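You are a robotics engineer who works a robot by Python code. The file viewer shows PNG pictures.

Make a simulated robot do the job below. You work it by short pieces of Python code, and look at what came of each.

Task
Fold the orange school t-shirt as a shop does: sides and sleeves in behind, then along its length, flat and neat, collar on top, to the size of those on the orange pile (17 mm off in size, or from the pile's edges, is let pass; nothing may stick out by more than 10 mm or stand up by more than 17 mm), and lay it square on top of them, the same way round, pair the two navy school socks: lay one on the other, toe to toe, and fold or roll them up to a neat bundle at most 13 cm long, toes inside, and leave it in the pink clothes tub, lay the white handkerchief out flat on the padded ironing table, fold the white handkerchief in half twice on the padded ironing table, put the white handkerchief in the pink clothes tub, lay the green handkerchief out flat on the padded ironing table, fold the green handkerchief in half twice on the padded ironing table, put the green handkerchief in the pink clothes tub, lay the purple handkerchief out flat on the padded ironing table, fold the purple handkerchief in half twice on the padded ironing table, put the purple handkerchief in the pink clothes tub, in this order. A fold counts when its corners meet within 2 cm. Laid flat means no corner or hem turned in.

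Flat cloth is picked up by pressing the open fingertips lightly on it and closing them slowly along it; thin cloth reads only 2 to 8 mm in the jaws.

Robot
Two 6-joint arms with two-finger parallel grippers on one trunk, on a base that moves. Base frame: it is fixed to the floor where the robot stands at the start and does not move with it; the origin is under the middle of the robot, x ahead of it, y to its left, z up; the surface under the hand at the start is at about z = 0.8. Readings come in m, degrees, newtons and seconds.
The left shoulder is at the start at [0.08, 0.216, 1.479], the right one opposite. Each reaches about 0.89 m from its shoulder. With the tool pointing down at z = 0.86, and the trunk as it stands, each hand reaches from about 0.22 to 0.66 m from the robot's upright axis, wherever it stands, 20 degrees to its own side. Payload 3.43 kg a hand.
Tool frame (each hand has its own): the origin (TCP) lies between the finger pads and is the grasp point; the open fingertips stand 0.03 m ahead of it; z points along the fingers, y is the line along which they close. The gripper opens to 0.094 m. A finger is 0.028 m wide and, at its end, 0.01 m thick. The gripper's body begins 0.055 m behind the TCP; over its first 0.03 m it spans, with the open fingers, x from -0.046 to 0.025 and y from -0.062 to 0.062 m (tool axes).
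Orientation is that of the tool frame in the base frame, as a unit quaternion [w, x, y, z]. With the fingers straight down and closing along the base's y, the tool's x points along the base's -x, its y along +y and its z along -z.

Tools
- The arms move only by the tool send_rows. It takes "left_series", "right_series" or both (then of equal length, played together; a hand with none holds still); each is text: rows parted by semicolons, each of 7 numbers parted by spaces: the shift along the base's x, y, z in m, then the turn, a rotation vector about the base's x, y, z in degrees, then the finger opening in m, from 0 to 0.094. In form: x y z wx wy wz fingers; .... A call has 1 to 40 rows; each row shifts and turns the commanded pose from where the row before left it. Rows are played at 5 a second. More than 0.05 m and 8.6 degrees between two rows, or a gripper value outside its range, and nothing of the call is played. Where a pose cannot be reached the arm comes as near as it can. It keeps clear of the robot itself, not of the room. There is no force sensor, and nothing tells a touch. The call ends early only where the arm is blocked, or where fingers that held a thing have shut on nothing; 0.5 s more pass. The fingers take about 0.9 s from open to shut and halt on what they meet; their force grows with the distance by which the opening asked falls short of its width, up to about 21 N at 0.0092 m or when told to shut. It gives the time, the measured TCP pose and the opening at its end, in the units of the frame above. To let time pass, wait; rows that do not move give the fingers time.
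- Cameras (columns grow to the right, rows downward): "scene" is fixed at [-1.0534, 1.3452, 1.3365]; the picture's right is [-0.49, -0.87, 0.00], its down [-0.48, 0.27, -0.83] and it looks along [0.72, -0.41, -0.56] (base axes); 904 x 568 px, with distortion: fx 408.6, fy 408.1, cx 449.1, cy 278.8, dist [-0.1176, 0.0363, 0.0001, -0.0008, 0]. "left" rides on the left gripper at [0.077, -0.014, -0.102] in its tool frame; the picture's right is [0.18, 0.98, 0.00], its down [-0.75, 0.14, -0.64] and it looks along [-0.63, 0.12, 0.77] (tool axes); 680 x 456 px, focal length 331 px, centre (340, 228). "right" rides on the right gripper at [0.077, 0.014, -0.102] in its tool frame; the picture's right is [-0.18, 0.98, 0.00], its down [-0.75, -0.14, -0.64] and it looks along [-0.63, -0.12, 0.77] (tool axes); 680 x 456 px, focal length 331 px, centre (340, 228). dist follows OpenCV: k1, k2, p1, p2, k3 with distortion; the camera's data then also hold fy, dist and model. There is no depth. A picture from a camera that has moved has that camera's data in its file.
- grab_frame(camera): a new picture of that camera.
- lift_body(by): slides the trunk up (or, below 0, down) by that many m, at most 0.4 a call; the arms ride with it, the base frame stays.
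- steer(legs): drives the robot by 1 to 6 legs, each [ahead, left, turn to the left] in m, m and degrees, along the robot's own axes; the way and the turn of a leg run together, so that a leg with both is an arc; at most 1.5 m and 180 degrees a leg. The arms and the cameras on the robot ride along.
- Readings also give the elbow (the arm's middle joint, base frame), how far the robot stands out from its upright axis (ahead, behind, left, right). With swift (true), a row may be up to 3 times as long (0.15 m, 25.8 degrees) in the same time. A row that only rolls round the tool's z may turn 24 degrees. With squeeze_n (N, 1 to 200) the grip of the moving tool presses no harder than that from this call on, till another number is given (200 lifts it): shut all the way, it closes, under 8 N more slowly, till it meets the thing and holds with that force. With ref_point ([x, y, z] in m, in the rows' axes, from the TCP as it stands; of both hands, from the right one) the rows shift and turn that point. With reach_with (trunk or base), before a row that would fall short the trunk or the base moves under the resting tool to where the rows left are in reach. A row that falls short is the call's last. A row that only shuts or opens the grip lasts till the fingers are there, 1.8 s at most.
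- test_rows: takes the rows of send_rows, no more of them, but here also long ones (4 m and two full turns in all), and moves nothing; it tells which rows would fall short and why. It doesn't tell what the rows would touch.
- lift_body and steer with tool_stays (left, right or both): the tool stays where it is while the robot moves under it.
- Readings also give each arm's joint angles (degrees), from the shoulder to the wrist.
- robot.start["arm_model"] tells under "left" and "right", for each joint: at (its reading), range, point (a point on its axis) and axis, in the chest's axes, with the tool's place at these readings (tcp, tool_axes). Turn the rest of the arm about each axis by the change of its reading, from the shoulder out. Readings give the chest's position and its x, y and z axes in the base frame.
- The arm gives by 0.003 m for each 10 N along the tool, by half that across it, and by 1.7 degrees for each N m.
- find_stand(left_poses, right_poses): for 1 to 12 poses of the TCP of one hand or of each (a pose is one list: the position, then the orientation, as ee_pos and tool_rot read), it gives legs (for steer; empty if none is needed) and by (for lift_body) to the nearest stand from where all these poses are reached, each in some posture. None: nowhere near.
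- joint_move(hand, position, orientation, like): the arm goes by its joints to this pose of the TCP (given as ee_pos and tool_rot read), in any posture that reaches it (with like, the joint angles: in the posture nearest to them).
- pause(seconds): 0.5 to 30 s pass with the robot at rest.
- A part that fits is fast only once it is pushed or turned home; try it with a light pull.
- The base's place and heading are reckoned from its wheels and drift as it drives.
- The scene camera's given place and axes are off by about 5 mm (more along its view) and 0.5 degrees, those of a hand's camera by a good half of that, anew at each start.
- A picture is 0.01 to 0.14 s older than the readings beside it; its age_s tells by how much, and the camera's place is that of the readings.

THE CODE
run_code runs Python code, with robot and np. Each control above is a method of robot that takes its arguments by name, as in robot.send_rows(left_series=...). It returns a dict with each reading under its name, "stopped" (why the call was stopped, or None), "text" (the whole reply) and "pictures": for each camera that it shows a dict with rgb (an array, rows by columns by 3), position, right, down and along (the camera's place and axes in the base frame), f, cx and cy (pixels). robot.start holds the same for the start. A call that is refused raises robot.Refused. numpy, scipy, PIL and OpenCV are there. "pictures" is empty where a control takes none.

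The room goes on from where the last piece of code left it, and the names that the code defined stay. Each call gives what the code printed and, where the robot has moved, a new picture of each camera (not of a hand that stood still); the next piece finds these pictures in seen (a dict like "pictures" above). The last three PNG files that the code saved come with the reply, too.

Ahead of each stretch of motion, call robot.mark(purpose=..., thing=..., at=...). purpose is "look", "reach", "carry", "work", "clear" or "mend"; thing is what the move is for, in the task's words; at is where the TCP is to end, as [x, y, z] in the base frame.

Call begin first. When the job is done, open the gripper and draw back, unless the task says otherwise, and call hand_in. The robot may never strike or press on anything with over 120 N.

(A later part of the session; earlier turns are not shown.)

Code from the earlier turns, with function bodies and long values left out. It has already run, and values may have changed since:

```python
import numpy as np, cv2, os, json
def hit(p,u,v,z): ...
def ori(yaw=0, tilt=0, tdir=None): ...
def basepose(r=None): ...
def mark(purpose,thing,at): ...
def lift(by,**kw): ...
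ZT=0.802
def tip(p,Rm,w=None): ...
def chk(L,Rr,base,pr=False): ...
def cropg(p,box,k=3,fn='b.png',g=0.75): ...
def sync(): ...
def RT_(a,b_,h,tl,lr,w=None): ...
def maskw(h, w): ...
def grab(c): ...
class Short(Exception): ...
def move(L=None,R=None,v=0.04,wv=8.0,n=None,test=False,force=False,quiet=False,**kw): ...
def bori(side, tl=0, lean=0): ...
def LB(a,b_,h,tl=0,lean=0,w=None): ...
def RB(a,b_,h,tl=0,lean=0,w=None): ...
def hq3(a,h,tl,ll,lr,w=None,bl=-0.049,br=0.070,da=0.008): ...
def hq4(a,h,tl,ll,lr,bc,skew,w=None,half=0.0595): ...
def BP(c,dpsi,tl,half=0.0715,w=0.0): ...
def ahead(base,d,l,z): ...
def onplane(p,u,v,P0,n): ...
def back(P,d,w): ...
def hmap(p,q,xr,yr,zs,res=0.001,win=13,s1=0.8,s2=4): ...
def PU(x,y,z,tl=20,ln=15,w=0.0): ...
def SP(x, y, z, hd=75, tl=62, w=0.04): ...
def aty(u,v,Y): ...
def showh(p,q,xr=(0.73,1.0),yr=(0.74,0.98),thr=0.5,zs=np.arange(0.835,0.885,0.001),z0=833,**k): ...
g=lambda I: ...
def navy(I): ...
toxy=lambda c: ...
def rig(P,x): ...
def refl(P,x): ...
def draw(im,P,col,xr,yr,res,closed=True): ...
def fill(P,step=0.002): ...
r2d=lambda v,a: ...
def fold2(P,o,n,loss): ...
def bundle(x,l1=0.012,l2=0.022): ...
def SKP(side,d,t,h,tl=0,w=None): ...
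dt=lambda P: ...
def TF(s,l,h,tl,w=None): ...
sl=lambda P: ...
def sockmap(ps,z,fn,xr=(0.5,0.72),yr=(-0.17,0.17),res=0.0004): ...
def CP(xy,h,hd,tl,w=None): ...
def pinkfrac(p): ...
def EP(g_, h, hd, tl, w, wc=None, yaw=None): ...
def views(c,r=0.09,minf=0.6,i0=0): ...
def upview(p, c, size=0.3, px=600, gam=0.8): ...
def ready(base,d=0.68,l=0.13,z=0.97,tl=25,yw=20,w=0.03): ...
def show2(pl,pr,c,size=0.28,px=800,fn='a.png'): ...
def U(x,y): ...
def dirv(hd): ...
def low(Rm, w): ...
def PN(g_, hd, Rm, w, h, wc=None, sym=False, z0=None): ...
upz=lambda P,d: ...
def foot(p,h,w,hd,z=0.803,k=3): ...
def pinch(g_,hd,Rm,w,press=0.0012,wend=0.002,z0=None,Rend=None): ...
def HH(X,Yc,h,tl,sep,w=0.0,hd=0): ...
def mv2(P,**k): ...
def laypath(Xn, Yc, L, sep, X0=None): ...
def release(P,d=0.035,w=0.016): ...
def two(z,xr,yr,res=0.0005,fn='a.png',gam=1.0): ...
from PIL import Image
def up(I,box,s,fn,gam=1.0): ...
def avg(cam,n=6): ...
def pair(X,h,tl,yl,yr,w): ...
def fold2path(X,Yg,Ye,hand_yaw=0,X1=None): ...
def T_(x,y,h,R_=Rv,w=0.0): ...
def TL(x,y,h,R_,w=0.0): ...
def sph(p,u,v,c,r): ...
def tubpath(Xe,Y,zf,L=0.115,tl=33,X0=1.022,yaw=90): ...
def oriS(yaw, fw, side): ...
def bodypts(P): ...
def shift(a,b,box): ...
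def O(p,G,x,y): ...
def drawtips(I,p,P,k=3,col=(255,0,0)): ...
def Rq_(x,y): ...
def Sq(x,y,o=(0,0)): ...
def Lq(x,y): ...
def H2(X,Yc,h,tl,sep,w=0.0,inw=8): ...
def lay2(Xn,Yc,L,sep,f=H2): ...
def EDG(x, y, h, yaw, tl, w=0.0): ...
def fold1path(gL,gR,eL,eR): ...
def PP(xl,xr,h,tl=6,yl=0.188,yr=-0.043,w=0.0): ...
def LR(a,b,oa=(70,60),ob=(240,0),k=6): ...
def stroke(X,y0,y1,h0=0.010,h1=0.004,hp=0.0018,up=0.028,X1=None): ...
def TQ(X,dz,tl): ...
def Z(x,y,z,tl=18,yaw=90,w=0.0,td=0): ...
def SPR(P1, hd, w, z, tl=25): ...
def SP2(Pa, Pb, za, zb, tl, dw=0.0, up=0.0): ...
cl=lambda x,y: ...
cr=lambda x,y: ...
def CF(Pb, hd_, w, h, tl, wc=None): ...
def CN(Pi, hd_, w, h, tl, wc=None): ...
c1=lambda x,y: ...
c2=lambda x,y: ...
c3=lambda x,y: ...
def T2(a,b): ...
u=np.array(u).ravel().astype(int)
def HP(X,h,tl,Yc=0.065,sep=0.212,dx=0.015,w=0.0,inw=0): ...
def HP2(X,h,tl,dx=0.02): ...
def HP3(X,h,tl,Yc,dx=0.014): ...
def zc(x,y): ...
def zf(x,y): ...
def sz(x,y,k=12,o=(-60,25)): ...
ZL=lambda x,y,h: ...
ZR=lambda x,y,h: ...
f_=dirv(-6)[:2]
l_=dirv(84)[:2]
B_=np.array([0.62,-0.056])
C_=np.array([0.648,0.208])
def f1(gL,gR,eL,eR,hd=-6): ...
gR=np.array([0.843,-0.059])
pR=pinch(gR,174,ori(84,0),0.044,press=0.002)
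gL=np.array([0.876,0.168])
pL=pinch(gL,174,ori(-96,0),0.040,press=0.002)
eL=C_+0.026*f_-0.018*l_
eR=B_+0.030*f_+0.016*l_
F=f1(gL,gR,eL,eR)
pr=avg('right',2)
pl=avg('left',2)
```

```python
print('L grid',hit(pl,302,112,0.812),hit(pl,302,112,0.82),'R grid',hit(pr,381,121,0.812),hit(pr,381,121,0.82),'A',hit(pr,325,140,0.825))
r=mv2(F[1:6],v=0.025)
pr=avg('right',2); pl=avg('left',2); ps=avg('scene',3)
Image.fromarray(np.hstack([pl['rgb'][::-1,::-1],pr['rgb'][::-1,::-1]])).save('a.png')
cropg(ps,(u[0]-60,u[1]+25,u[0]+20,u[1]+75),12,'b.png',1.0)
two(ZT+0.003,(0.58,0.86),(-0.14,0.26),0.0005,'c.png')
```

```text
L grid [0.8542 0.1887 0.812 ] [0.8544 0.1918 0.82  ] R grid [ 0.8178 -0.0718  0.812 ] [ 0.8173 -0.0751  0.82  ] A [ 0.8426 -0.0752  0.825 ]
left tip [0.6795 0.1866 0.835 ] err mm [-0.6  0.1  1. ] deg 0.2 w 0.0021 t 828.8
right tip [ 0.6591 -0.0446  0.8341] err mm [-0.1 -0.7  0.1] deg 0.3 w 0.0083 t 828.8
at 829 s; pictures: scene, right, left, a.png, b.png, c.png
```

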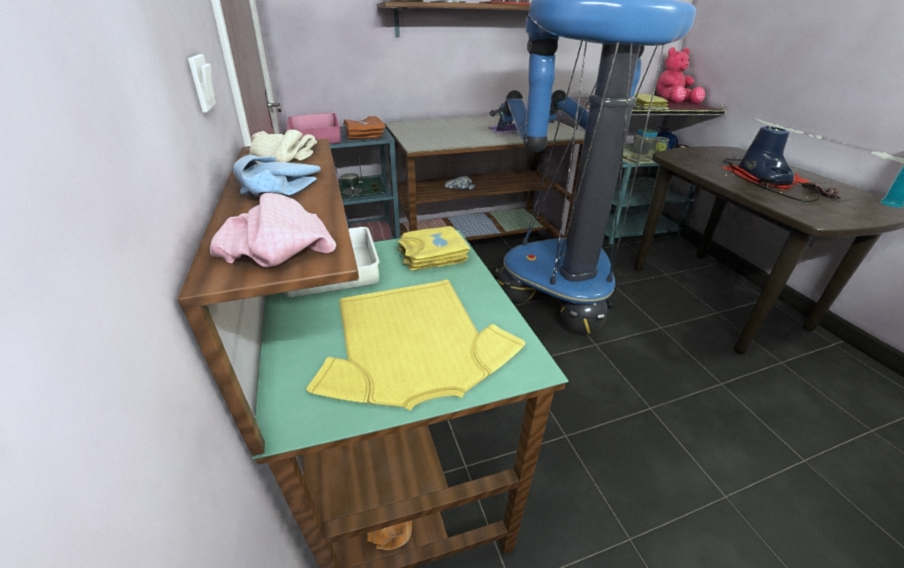

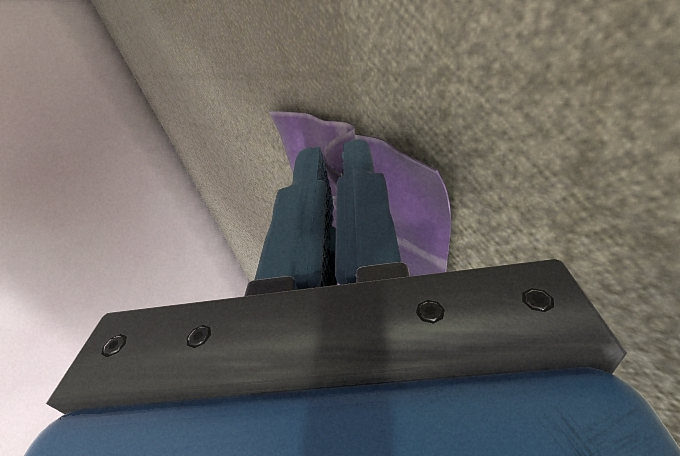

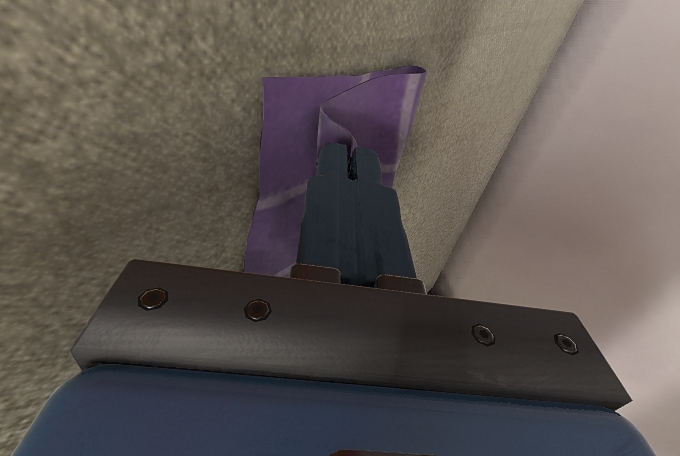

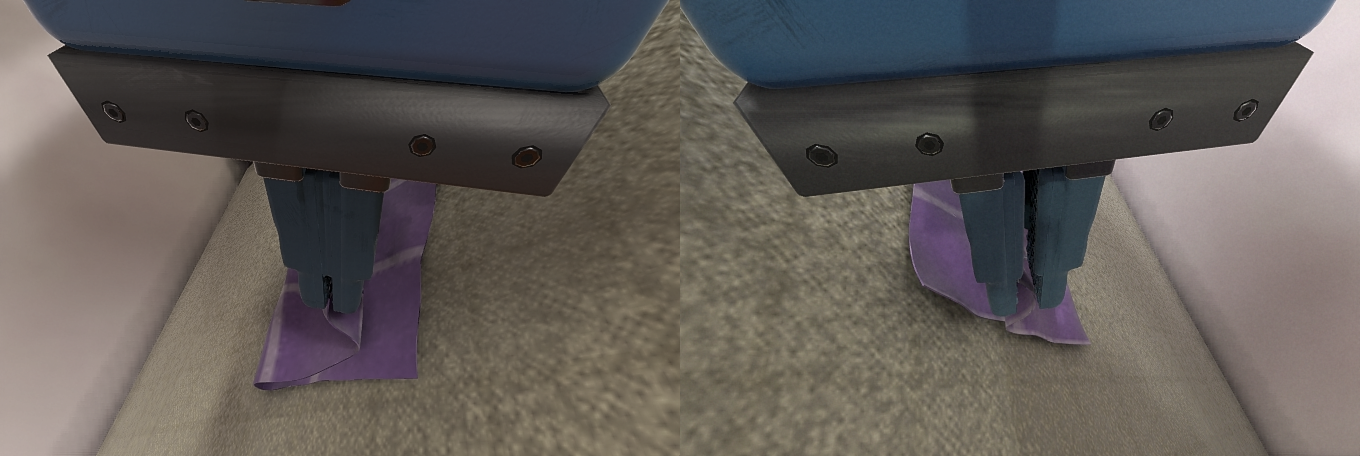

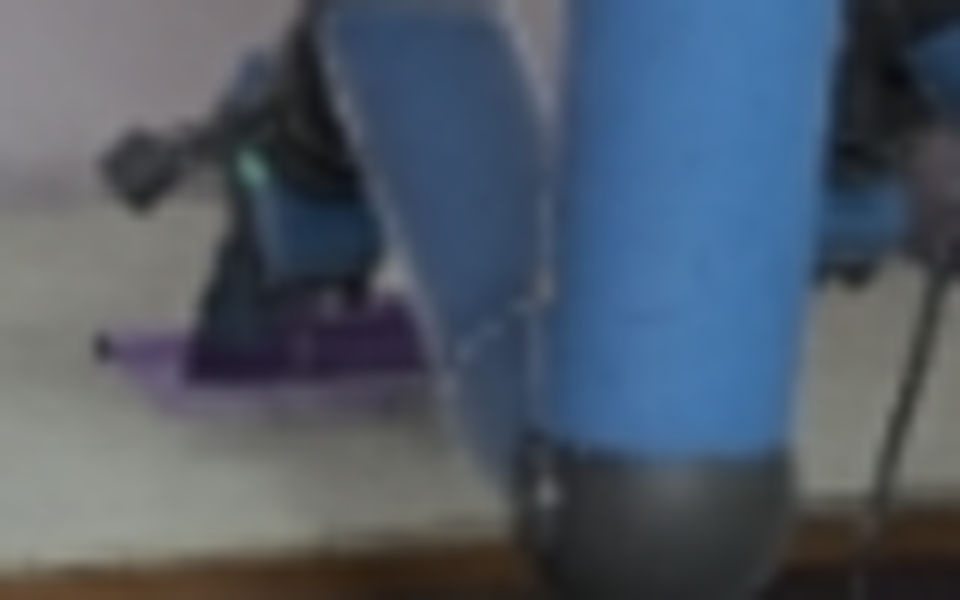

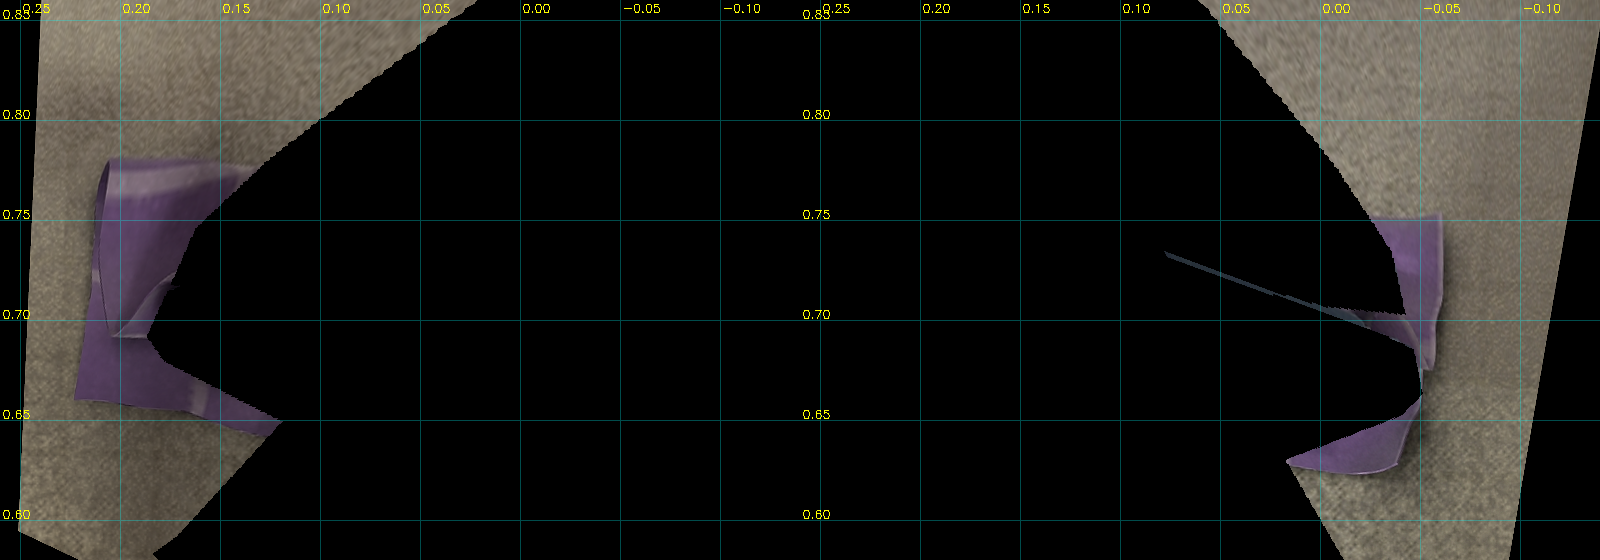

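```python
pr=avg('right',4); pl=avg('left',4)
cropg(pl,(240,50,440,210),6,'a.png',0.6); cropg(pr,(260,95,460,280),5,'b.png',0.6)
print(pl['position'],pr['position'])
```

```text
[0.5861 0.2738 0.9164] [ 0.5498 -0.1109  0.916 ]
at 829 s; pictures: a.png, b.png
```

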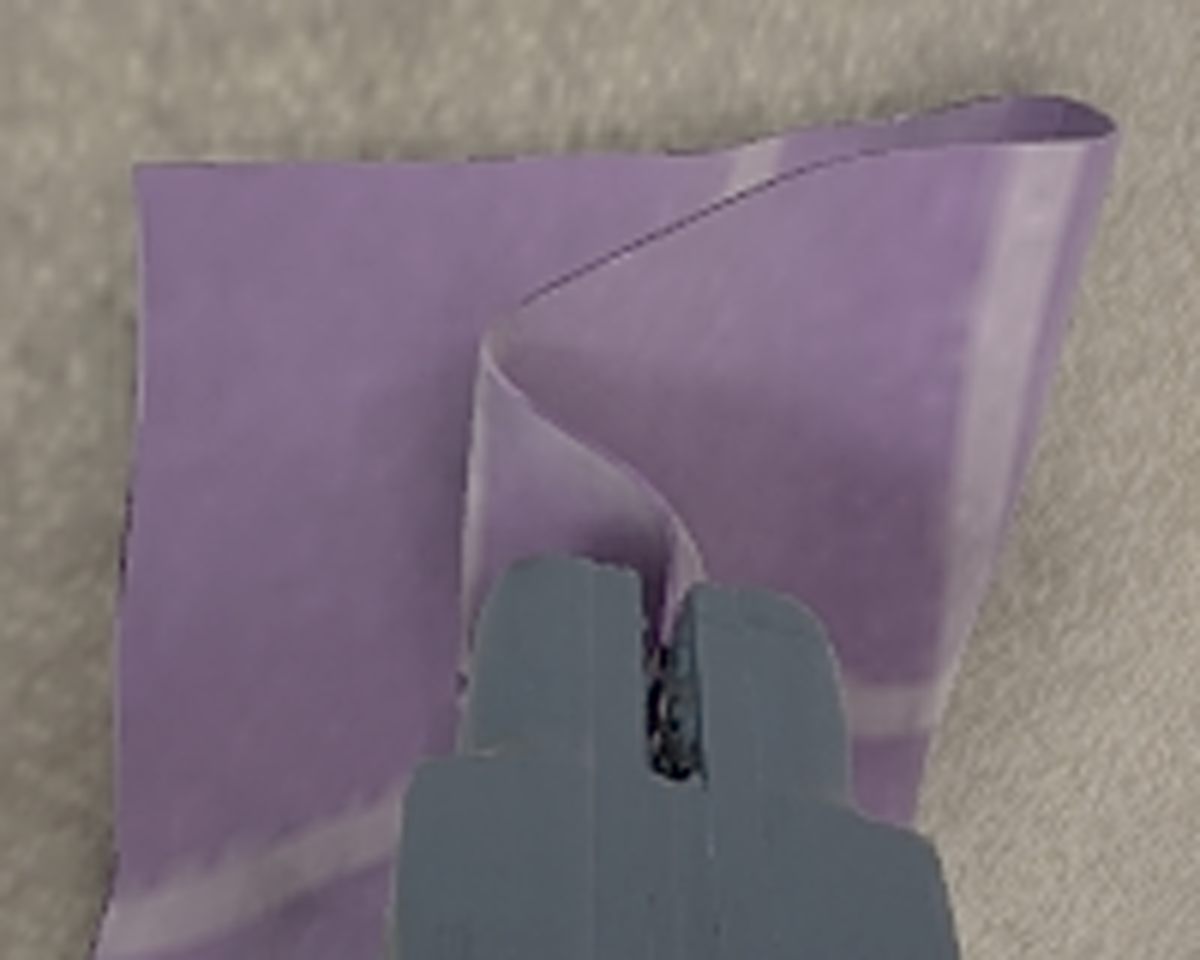

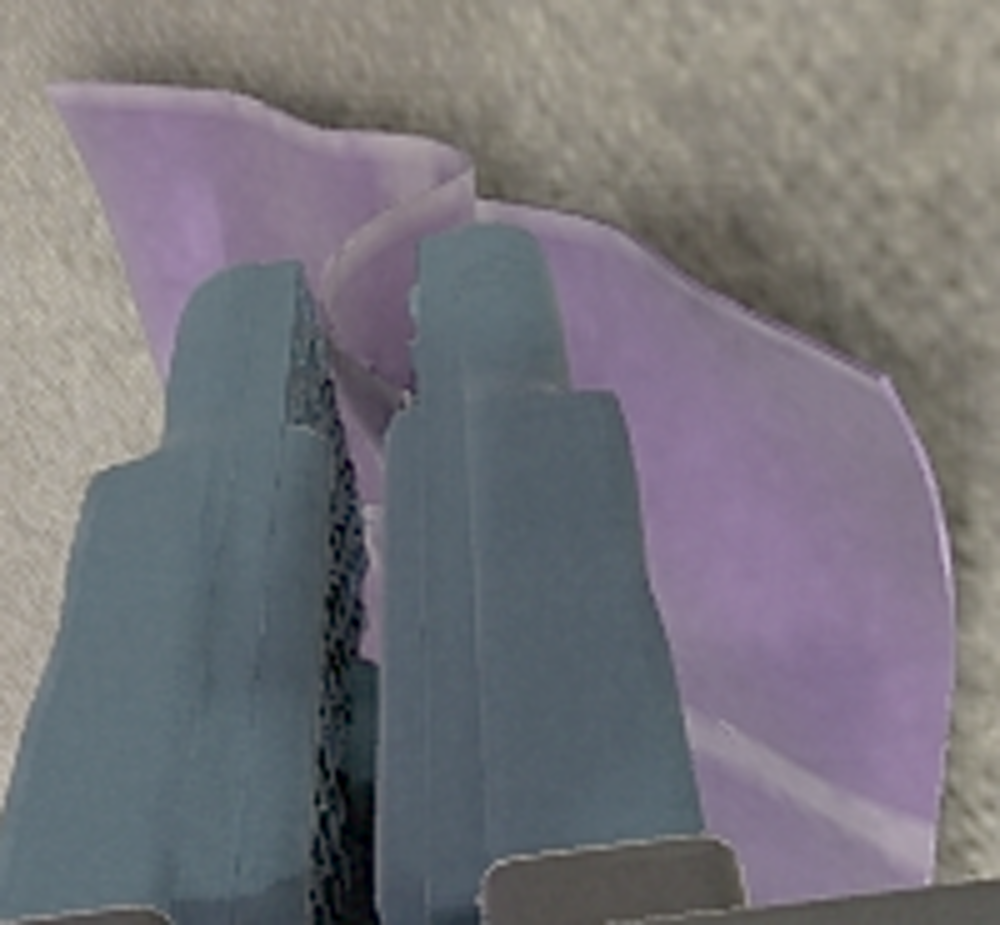

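```python
zl=lambda x,y:(240+x/6,50+y/6); zr=lambda x,y:(260+x/5,95+y/5)
for nm,xy,hs in [('C',(135,163),(0.002,)),('low grid1',(760,148),(0.002,)),('fold',(1115,125),(0.005,)),('grid2 top',(1045,143),(0.008,)),('crease',(485,340),(0.004,0.008,0.012,0.016)),('jaw exit',(690,550),(0.028,0.032))]:
    print('L',nm,[hit(pl,*zl(*xy),ZT+h) for h in hs])
for nm,xy,hs in [('B',(888,378),(0.008,0.012)),('fold',(50,88),(0.006,)),('grid3',(410,140),(0.004,0.008,0.012)),('crease',(470,165),(0.006,0.012,0.016)),('exit',(325,290),(0.026,0.03)),('nearhem',(935,840),(0.002,))]:
    print('R',nm,[hit(pr,*zr(*xy),ZT+h) for h in hs])
```

```text
L C [array([0.6612, 0.2227, 0.804 ])]
L low grid1 [array([0.7244, 0.2128, 0.804 ])]
L fold [array([0.7767, 0.2071, 0.807 ])]
L grid2 top [array([0.7595, 0.2092, 0.81  ])]
L crease [array([0.6916, 0.2044, 0.806 ]), array([0.6878, 0.2069, 0.81  ]), array([0.6839, 0.2094, 0.814 ]), array([0.6801, 0.2119, 0.818 ])]
L jaw exit [array([0.6917, 0.1974, 0.83  ]), array([0.6868, 0.201 , 0.834 ])]
R B [array([ 0.6244, -0.0417,  0.81  ]), array([ 0.6216, -0.0443,  0.814 ])]
R fold [array([ 0.747 , -0.0615,  0.808 ])]
R grid3 [array([ 0.6821, -0.0574,  0.806 ]), array([ 0.6773, -0.0594,  0.81  ]), array([ 0.6724, -0.0613,  0.814 ])]
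R crease [array([ 0.6716, -0.0563,  0.808 ]), array([ 0.6649, -0.0593,  0.814 ]), array([ 0.6604, -0.0613,  0.818 ])]
R exit [array([ 0.6735, -0.0522,  0.828 ]), array([ 0.6679, -0.0549,  0.832 ])]
R nearhem [array([0.6284, 0.0184, 0.804 ])]
at 829 s; pictures: none, as the robot has not moved
```

```python
mark('mend','purple handkerchief',(0.685,0.08,0.83))
def FP(xl,yl,xr,yr,h,tl,hd=-7): return (tip((xl,yl,ZT+h),ori(hd-90,tl,hd),0.0),tip((xr,yr,ZT+h),ori(hd+90,tl,hd),0.0))
G=[FP(0.725,0.186,0.695,-0.044,0.072,38),FP(0.772,0.184,0.735,-0.045,0.094,28),FP(0.802,0.182,0.758,-0.046,0.098,22),
   FP(0.765,0.187,0.722,-0.041,0.078,30),FP(0.733,0.191,0.688,-0.037,0.053,39),FP(0.712,0.194,0.666,-0.034,0.032,44)]
print(chk([p[0] for p in G],[p[1] for p in G],basepose()))
r=mv2(G,v=0.022)
pr=avg('right',3); pl=avg('left',3)
Image.fromarray(np.hstack([pl['rgb'][::-1,::-1],pr['rgb'][::-1,::-1]])).save('c.png')
cropg(pl,(200,50,440,230),5,'a.png',0.6); cropg(pr,(260,75,480,280),5,'b.png',0.6)
```

```text
[(0, 0, 138), (0, 0, 138), (0, 0, 138), (0, 0, 138), (0, 0, 138), (0, 0, 138)]
left tip [0.7112 0.1943 0.8346] err mm [-0.9  0.4  0.5] deg 0.3 w 0.0021 t 832.6
right tip [ 0.666  -0.0336  0.8341] err mm [-0.1  0.4  0. ] deg 0.3 w 0.0083 t 832.6
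at 833 s; pictures: scene, right, left, c.png, a.png, b.png
```

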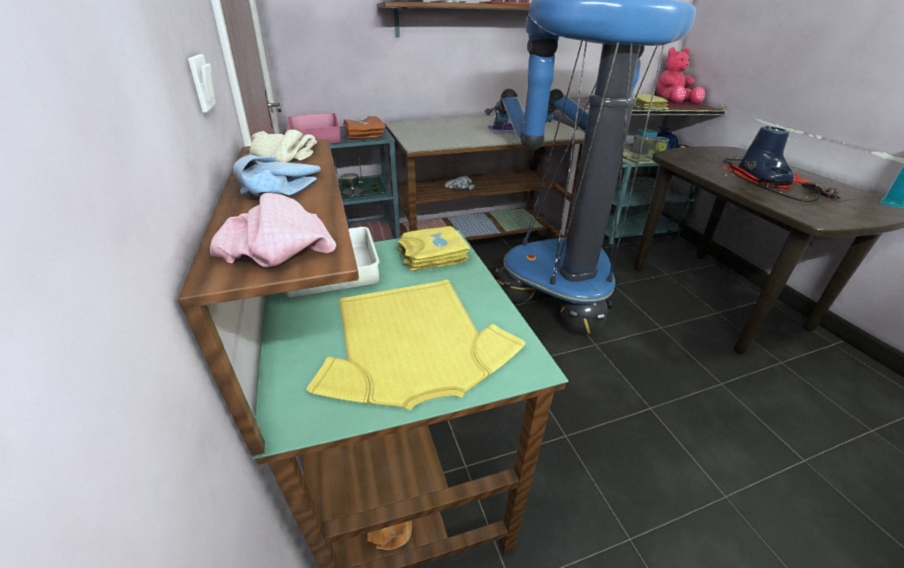

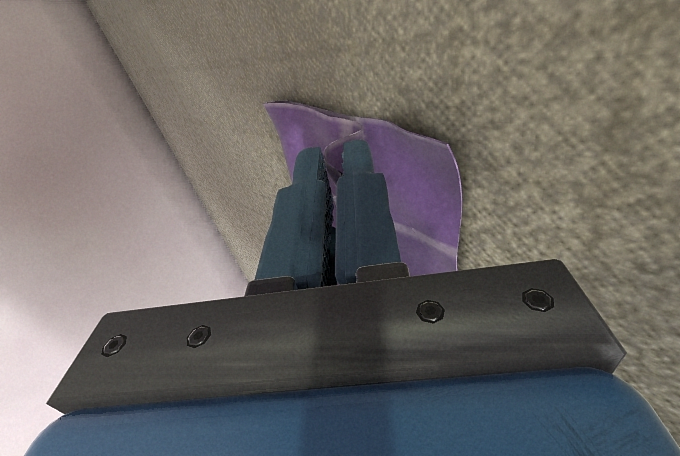

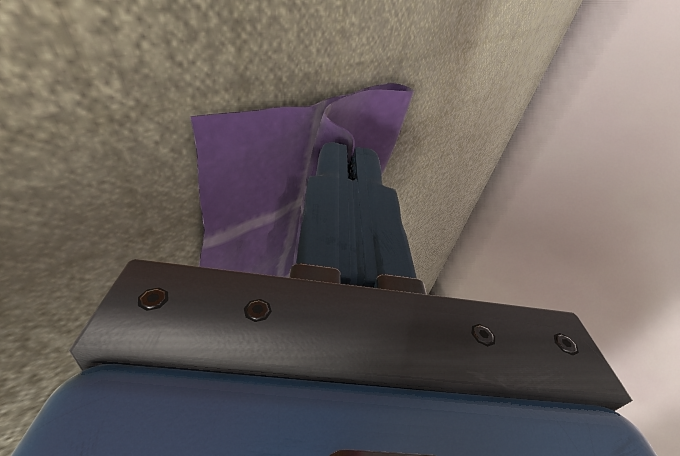

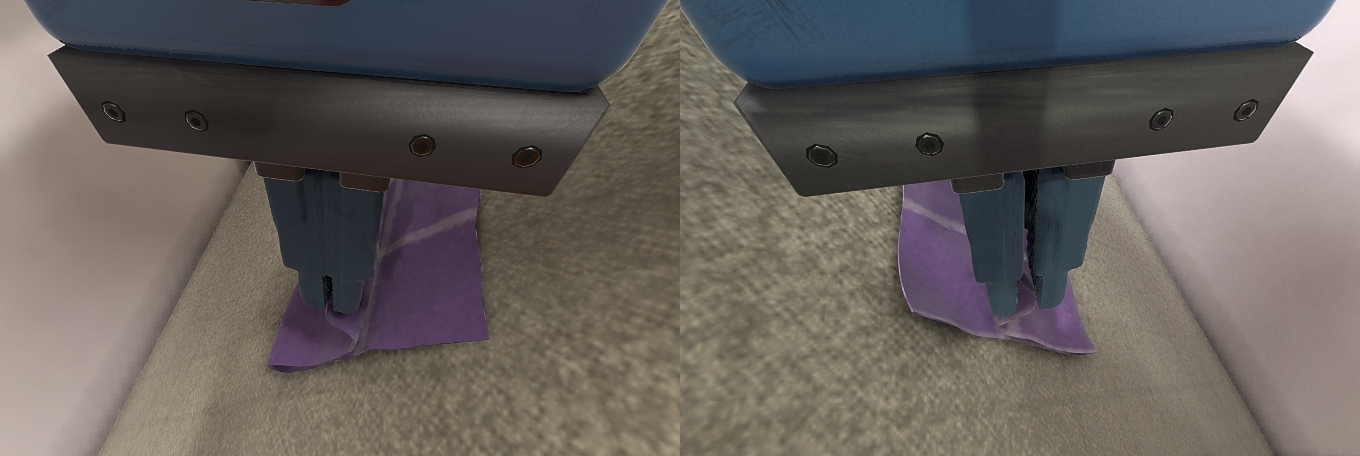

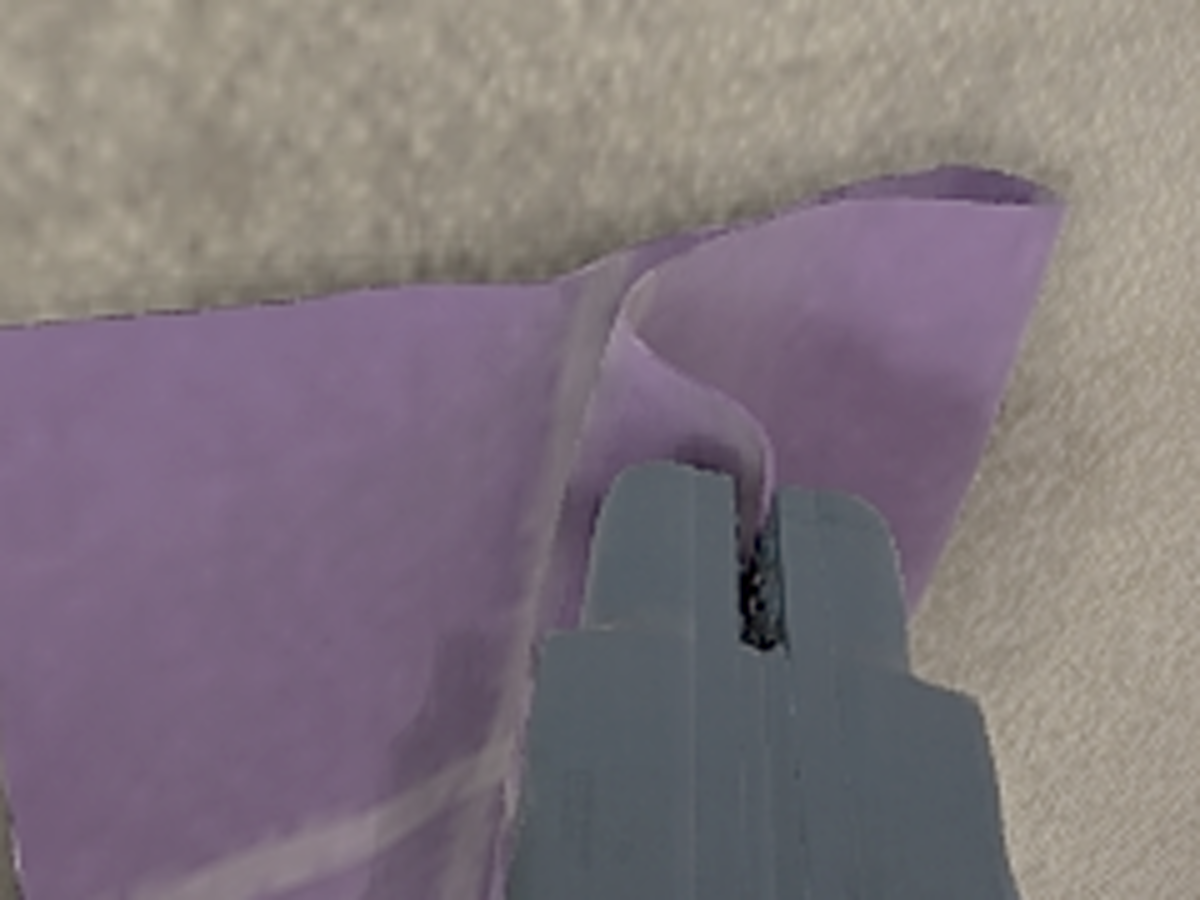

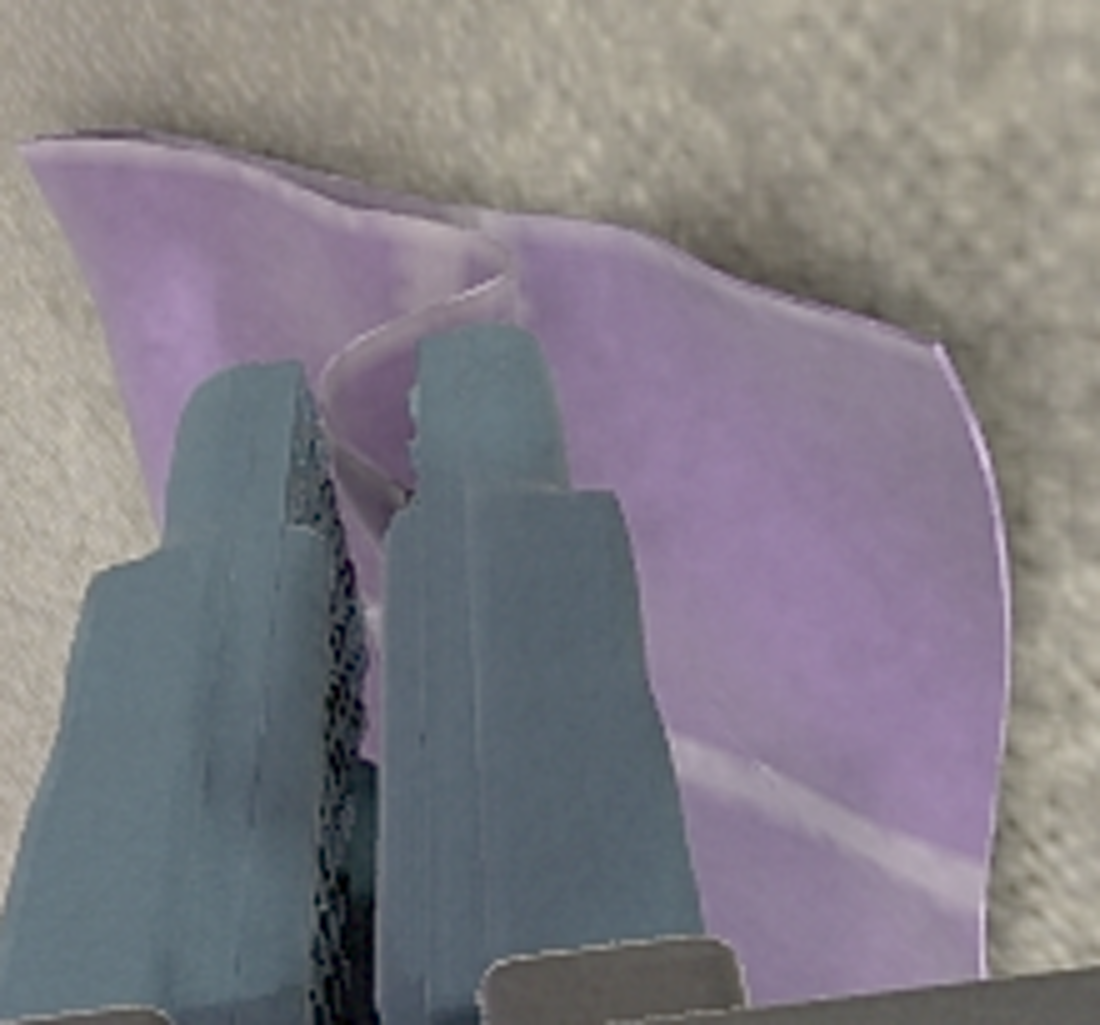

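```python
mark('work','purple handkerchief',(0.675,0.08,0.818))
Pf=FP(0.695,0.197,0.652,-0.033,0.016,48)
rel=release(Pf)
print(chk([Pf[0]]+[p[0] for p in rel],[Pf[1]]+[p[1] for p in rel],basepose()))
r=mv2([Pf]+rel,v=0.015,n=[2,2,3])
pr=avg('right',3); pl=avg('left',3)
Image.fromarray(np.hstack([pl['rgb'][::-1,::-1],pr['rgb'][::-1,::-1]])).save('c.png')
cropg(pl,(200,50,440,230),5,'a.png',0.6); cropg(pr,(240,75,480,280),5,'b.png',0.6)
```

```text
[(0, 0, 140), (0, 0, 140), (0, 0, 140)]
left tip [0.6685 0.2004 0.841 ] err mm [-0.7  0.2 -0.5] deg 0.2 w 0.0202 t 834.6
right tip [ 0.6263 -0.0313  0.8405] err mm [ 0.1 -1.5 -0.9] deg 0.1 w 0.0198 t 834.6
at 835 s; pictures: scene, right, left, c.png, a.png, b.png
```

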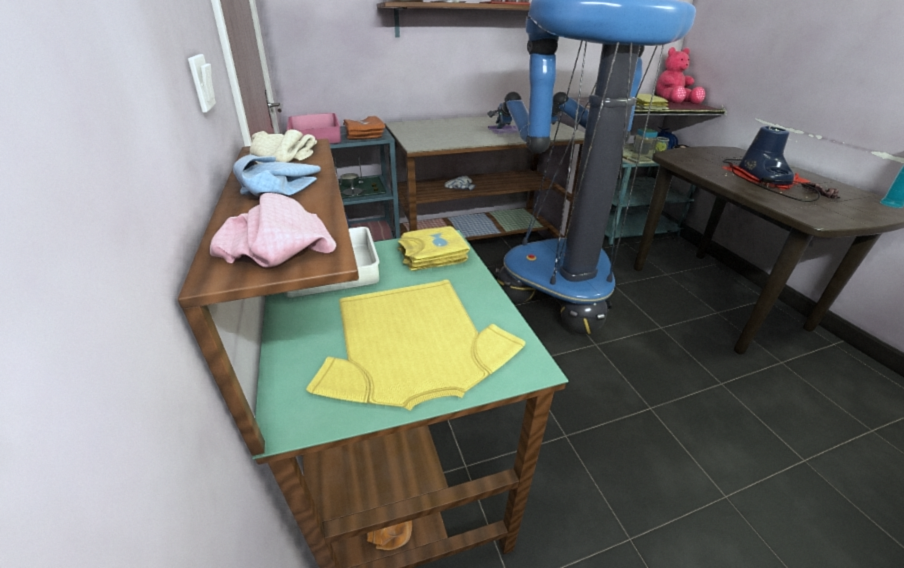

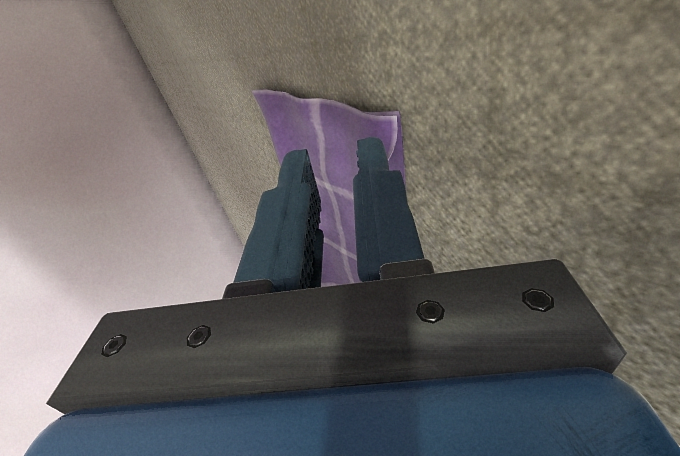

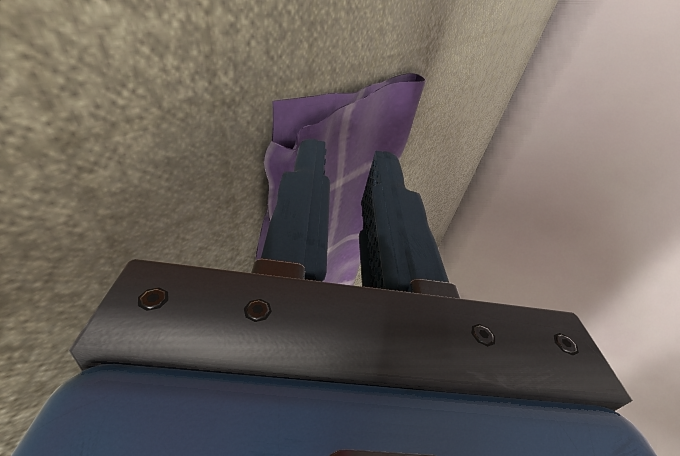

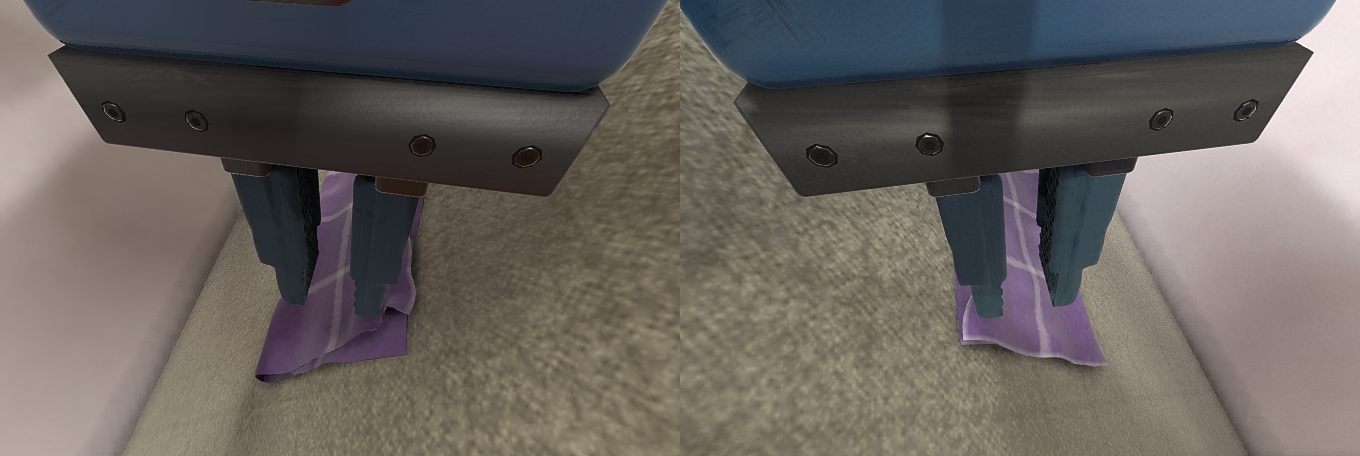

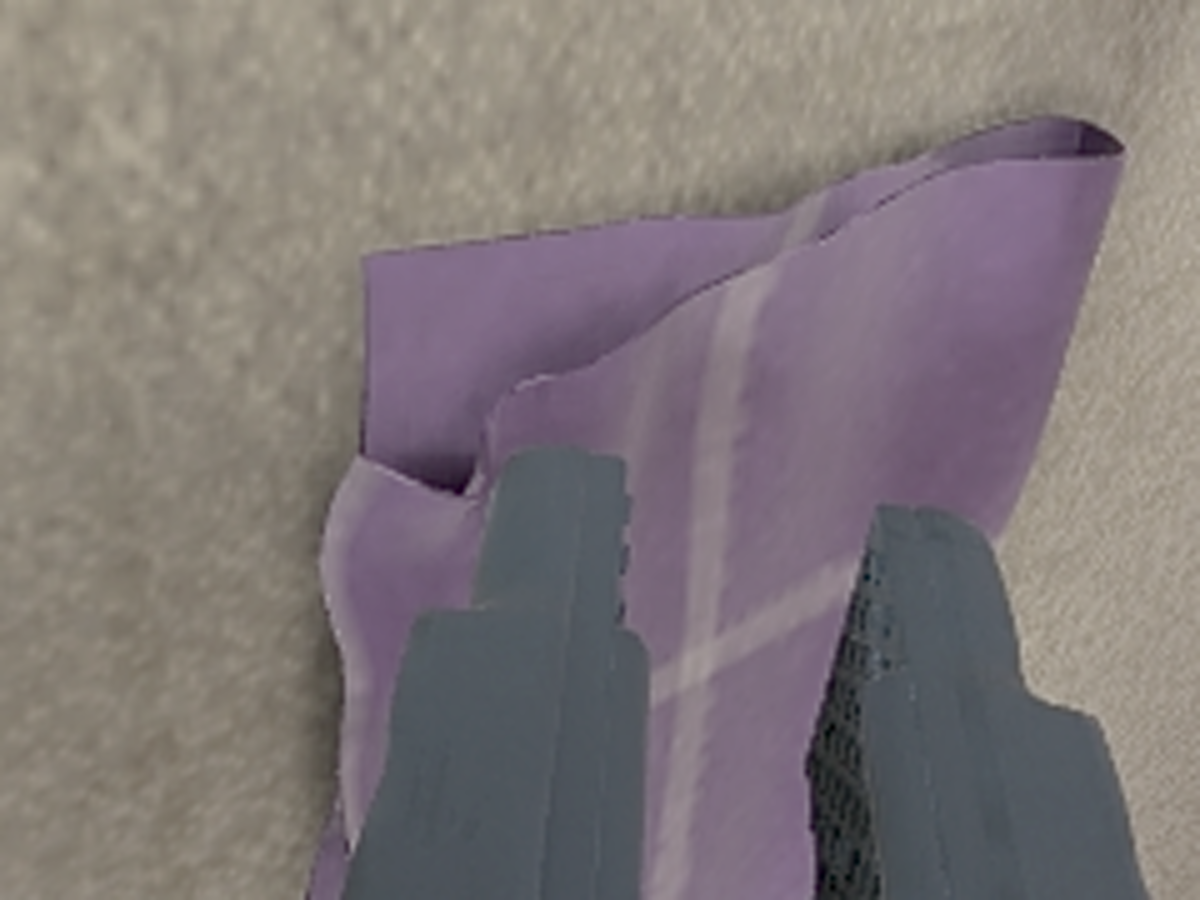

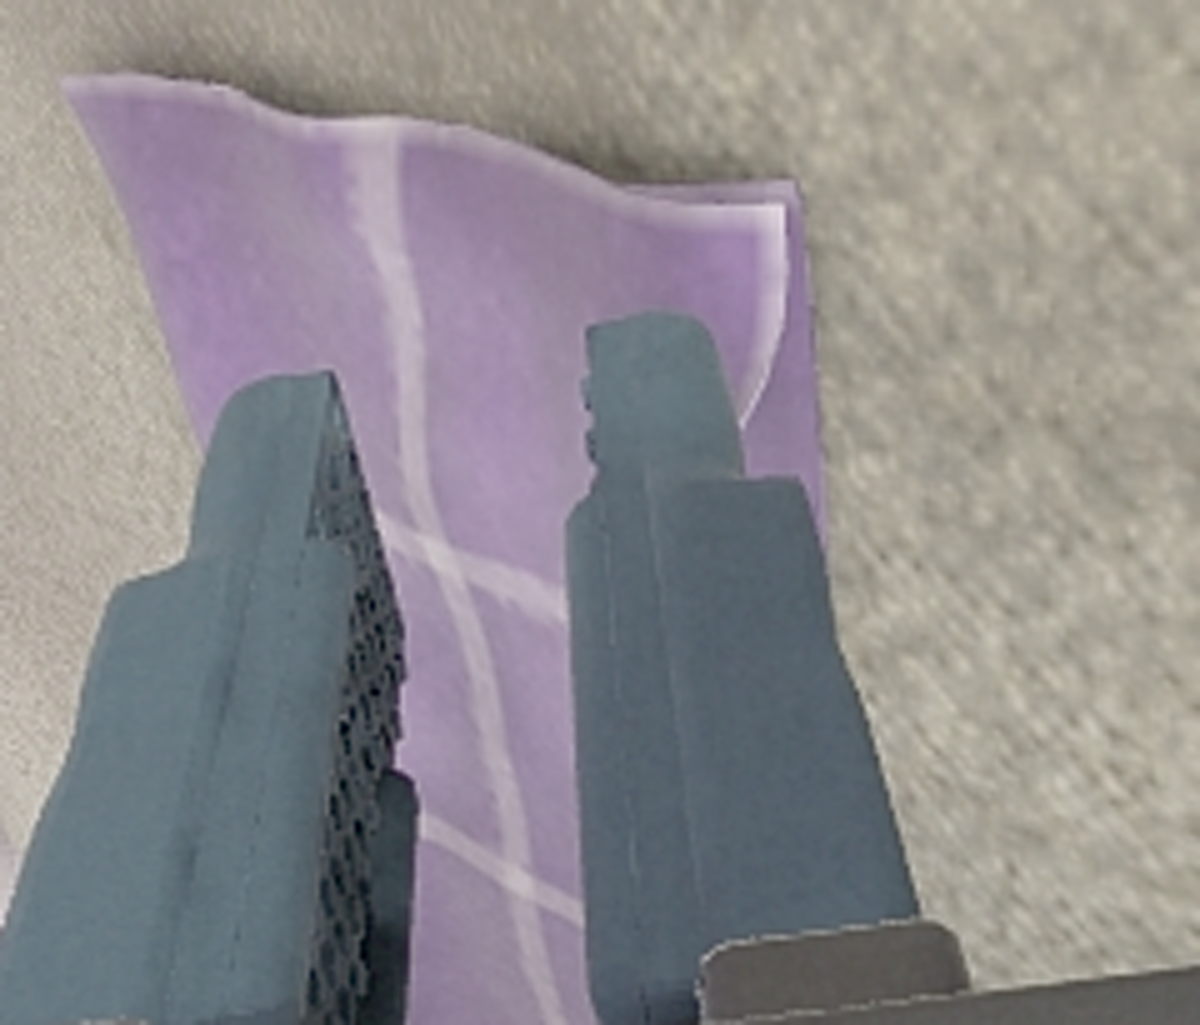

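```python
zl=lambda x,y:(200+x/5,50+y/5); zr=lambda x,y:(240+x/5,75+y/5)
for nm,xy,hs in [('C',(365,257),(0.002,)),('D',(360,457),(0.004,0.008,0.012,0.016)),('bump',(470,495),(0.012,0.018)),('edge',(560,372),(0.004,0.008)),('g3',(755,275),(0.005,)),('g1',(810,200),(0.003,)),('fold',(1122,152),(0.005,)),('hem',(345,800),(0.004,)),('low hem',(310,890),(0.002,))]:
    print('L',nm,[hit(pl,*zl(*xy),ZT+h) for h in hs])
for nm,xy,hs in [('B',(797,182),(0.003,0.006)),('A',(783,207),(0.005,0.009)),('fold',(65,80),(0.006,))]:
    print('R',nm,[hit(pr,*zr(*xy),ZT+h) for h in hs])
ps=avg('scene',4); cropg(ps,(u[0]-60,u[1]+25,u[0]+20,u[1]+75),12,'b.png',1.0)
```

```text
L C [array([0.6608, 0.2228, 0.804 ])]
L D [array([0.6576, 0.205 , 0.806 ]), array([0.6545, 0.208 , 0.81  ]), array([0.6515, 0.2111, 0.814 ]), array([0.6484, 0.2141, 0.818 ])]
L bump [array([0.6643, 0.2023, 0.814 ]), array([0.6589, 0.2074, 0.82  ])]
L edge [array([0.6837, 0.2053, 0.806 ]), array([0.6796, 0.2084, 0.81  ])]
L g3 [array([0.7126, 0.2082, 0.807 ])]
L g1 [array([0.7234, 0.2133, 0.805 ])]
L fold [array([0.7916, 0.2046, 0.807 ])]
L hem [array([0.6534, 0.1637, 0.806 ])]
L low hem [array([0.6492, 0.1509, 0.804 ])]
R B [array([ 0.6173, -0.0482,  0.805 ]), array([ 0.6144, -0.0495,  0.808 ])]
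R A [array([ 0.6175, -0.0467,  0.807 ]), array([ 0.6137, -0.0485,  0.811 ])]
R fold [array([ 0.7513, -0.0597,  0.808 ])]
at 835 s; pictures: b.png
```

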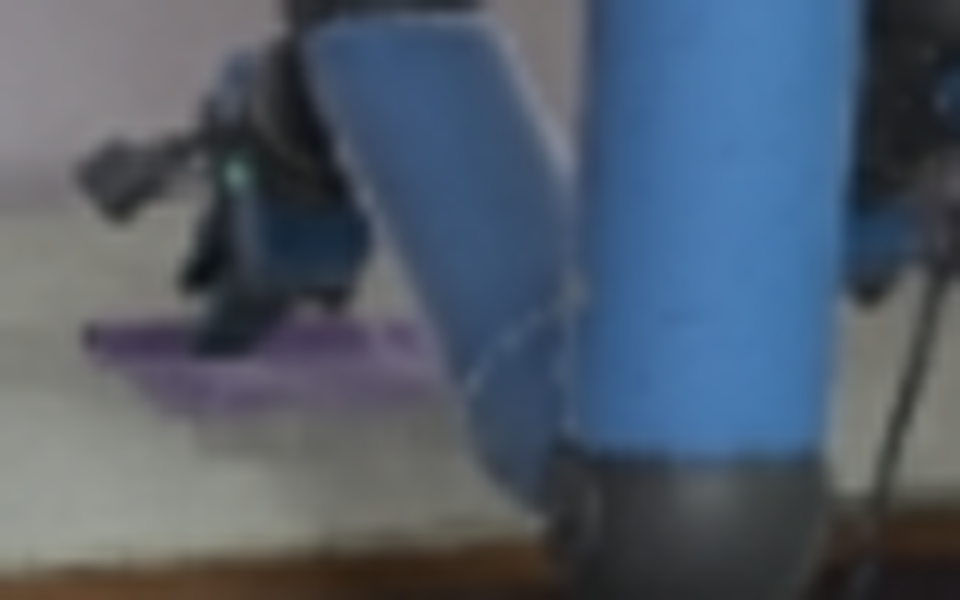

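```python
mark('clear','purple handkerchief',(0.65,0.08,0.93))
lift(0.085)
pr=avg('right',3); pl=avg('left',3)
two(ZT+0.004,(0.58,0.86),(-0.14,0.26),0.0005,'c.png')
cropg(pl,(260,60,460,220),5,'a.png',0.6)
```

```text
left [0.6464 0.2028 0.9458] z-axis [ 0.739 -0.092 -0.668] yaw -96.9 w 0.0202 q [-4.4, -14.0, 0.0, 131.9, 2.0, -69.8, -92.2]
right [ 0.6044 -0.0283  0.9451] z-axis [ 0.738 -0.09  -0.669] yaw 83.2 w 0.0198 q [-41.4, -9.6, 0.0, 128.0, -33.9, -83.2, -48.7]
base [ 0.1689  0.0259 -0.2     1.3275] t 836.2 stopped None
at 836 s; pictures: scene, right, left, c.png, a.png
```

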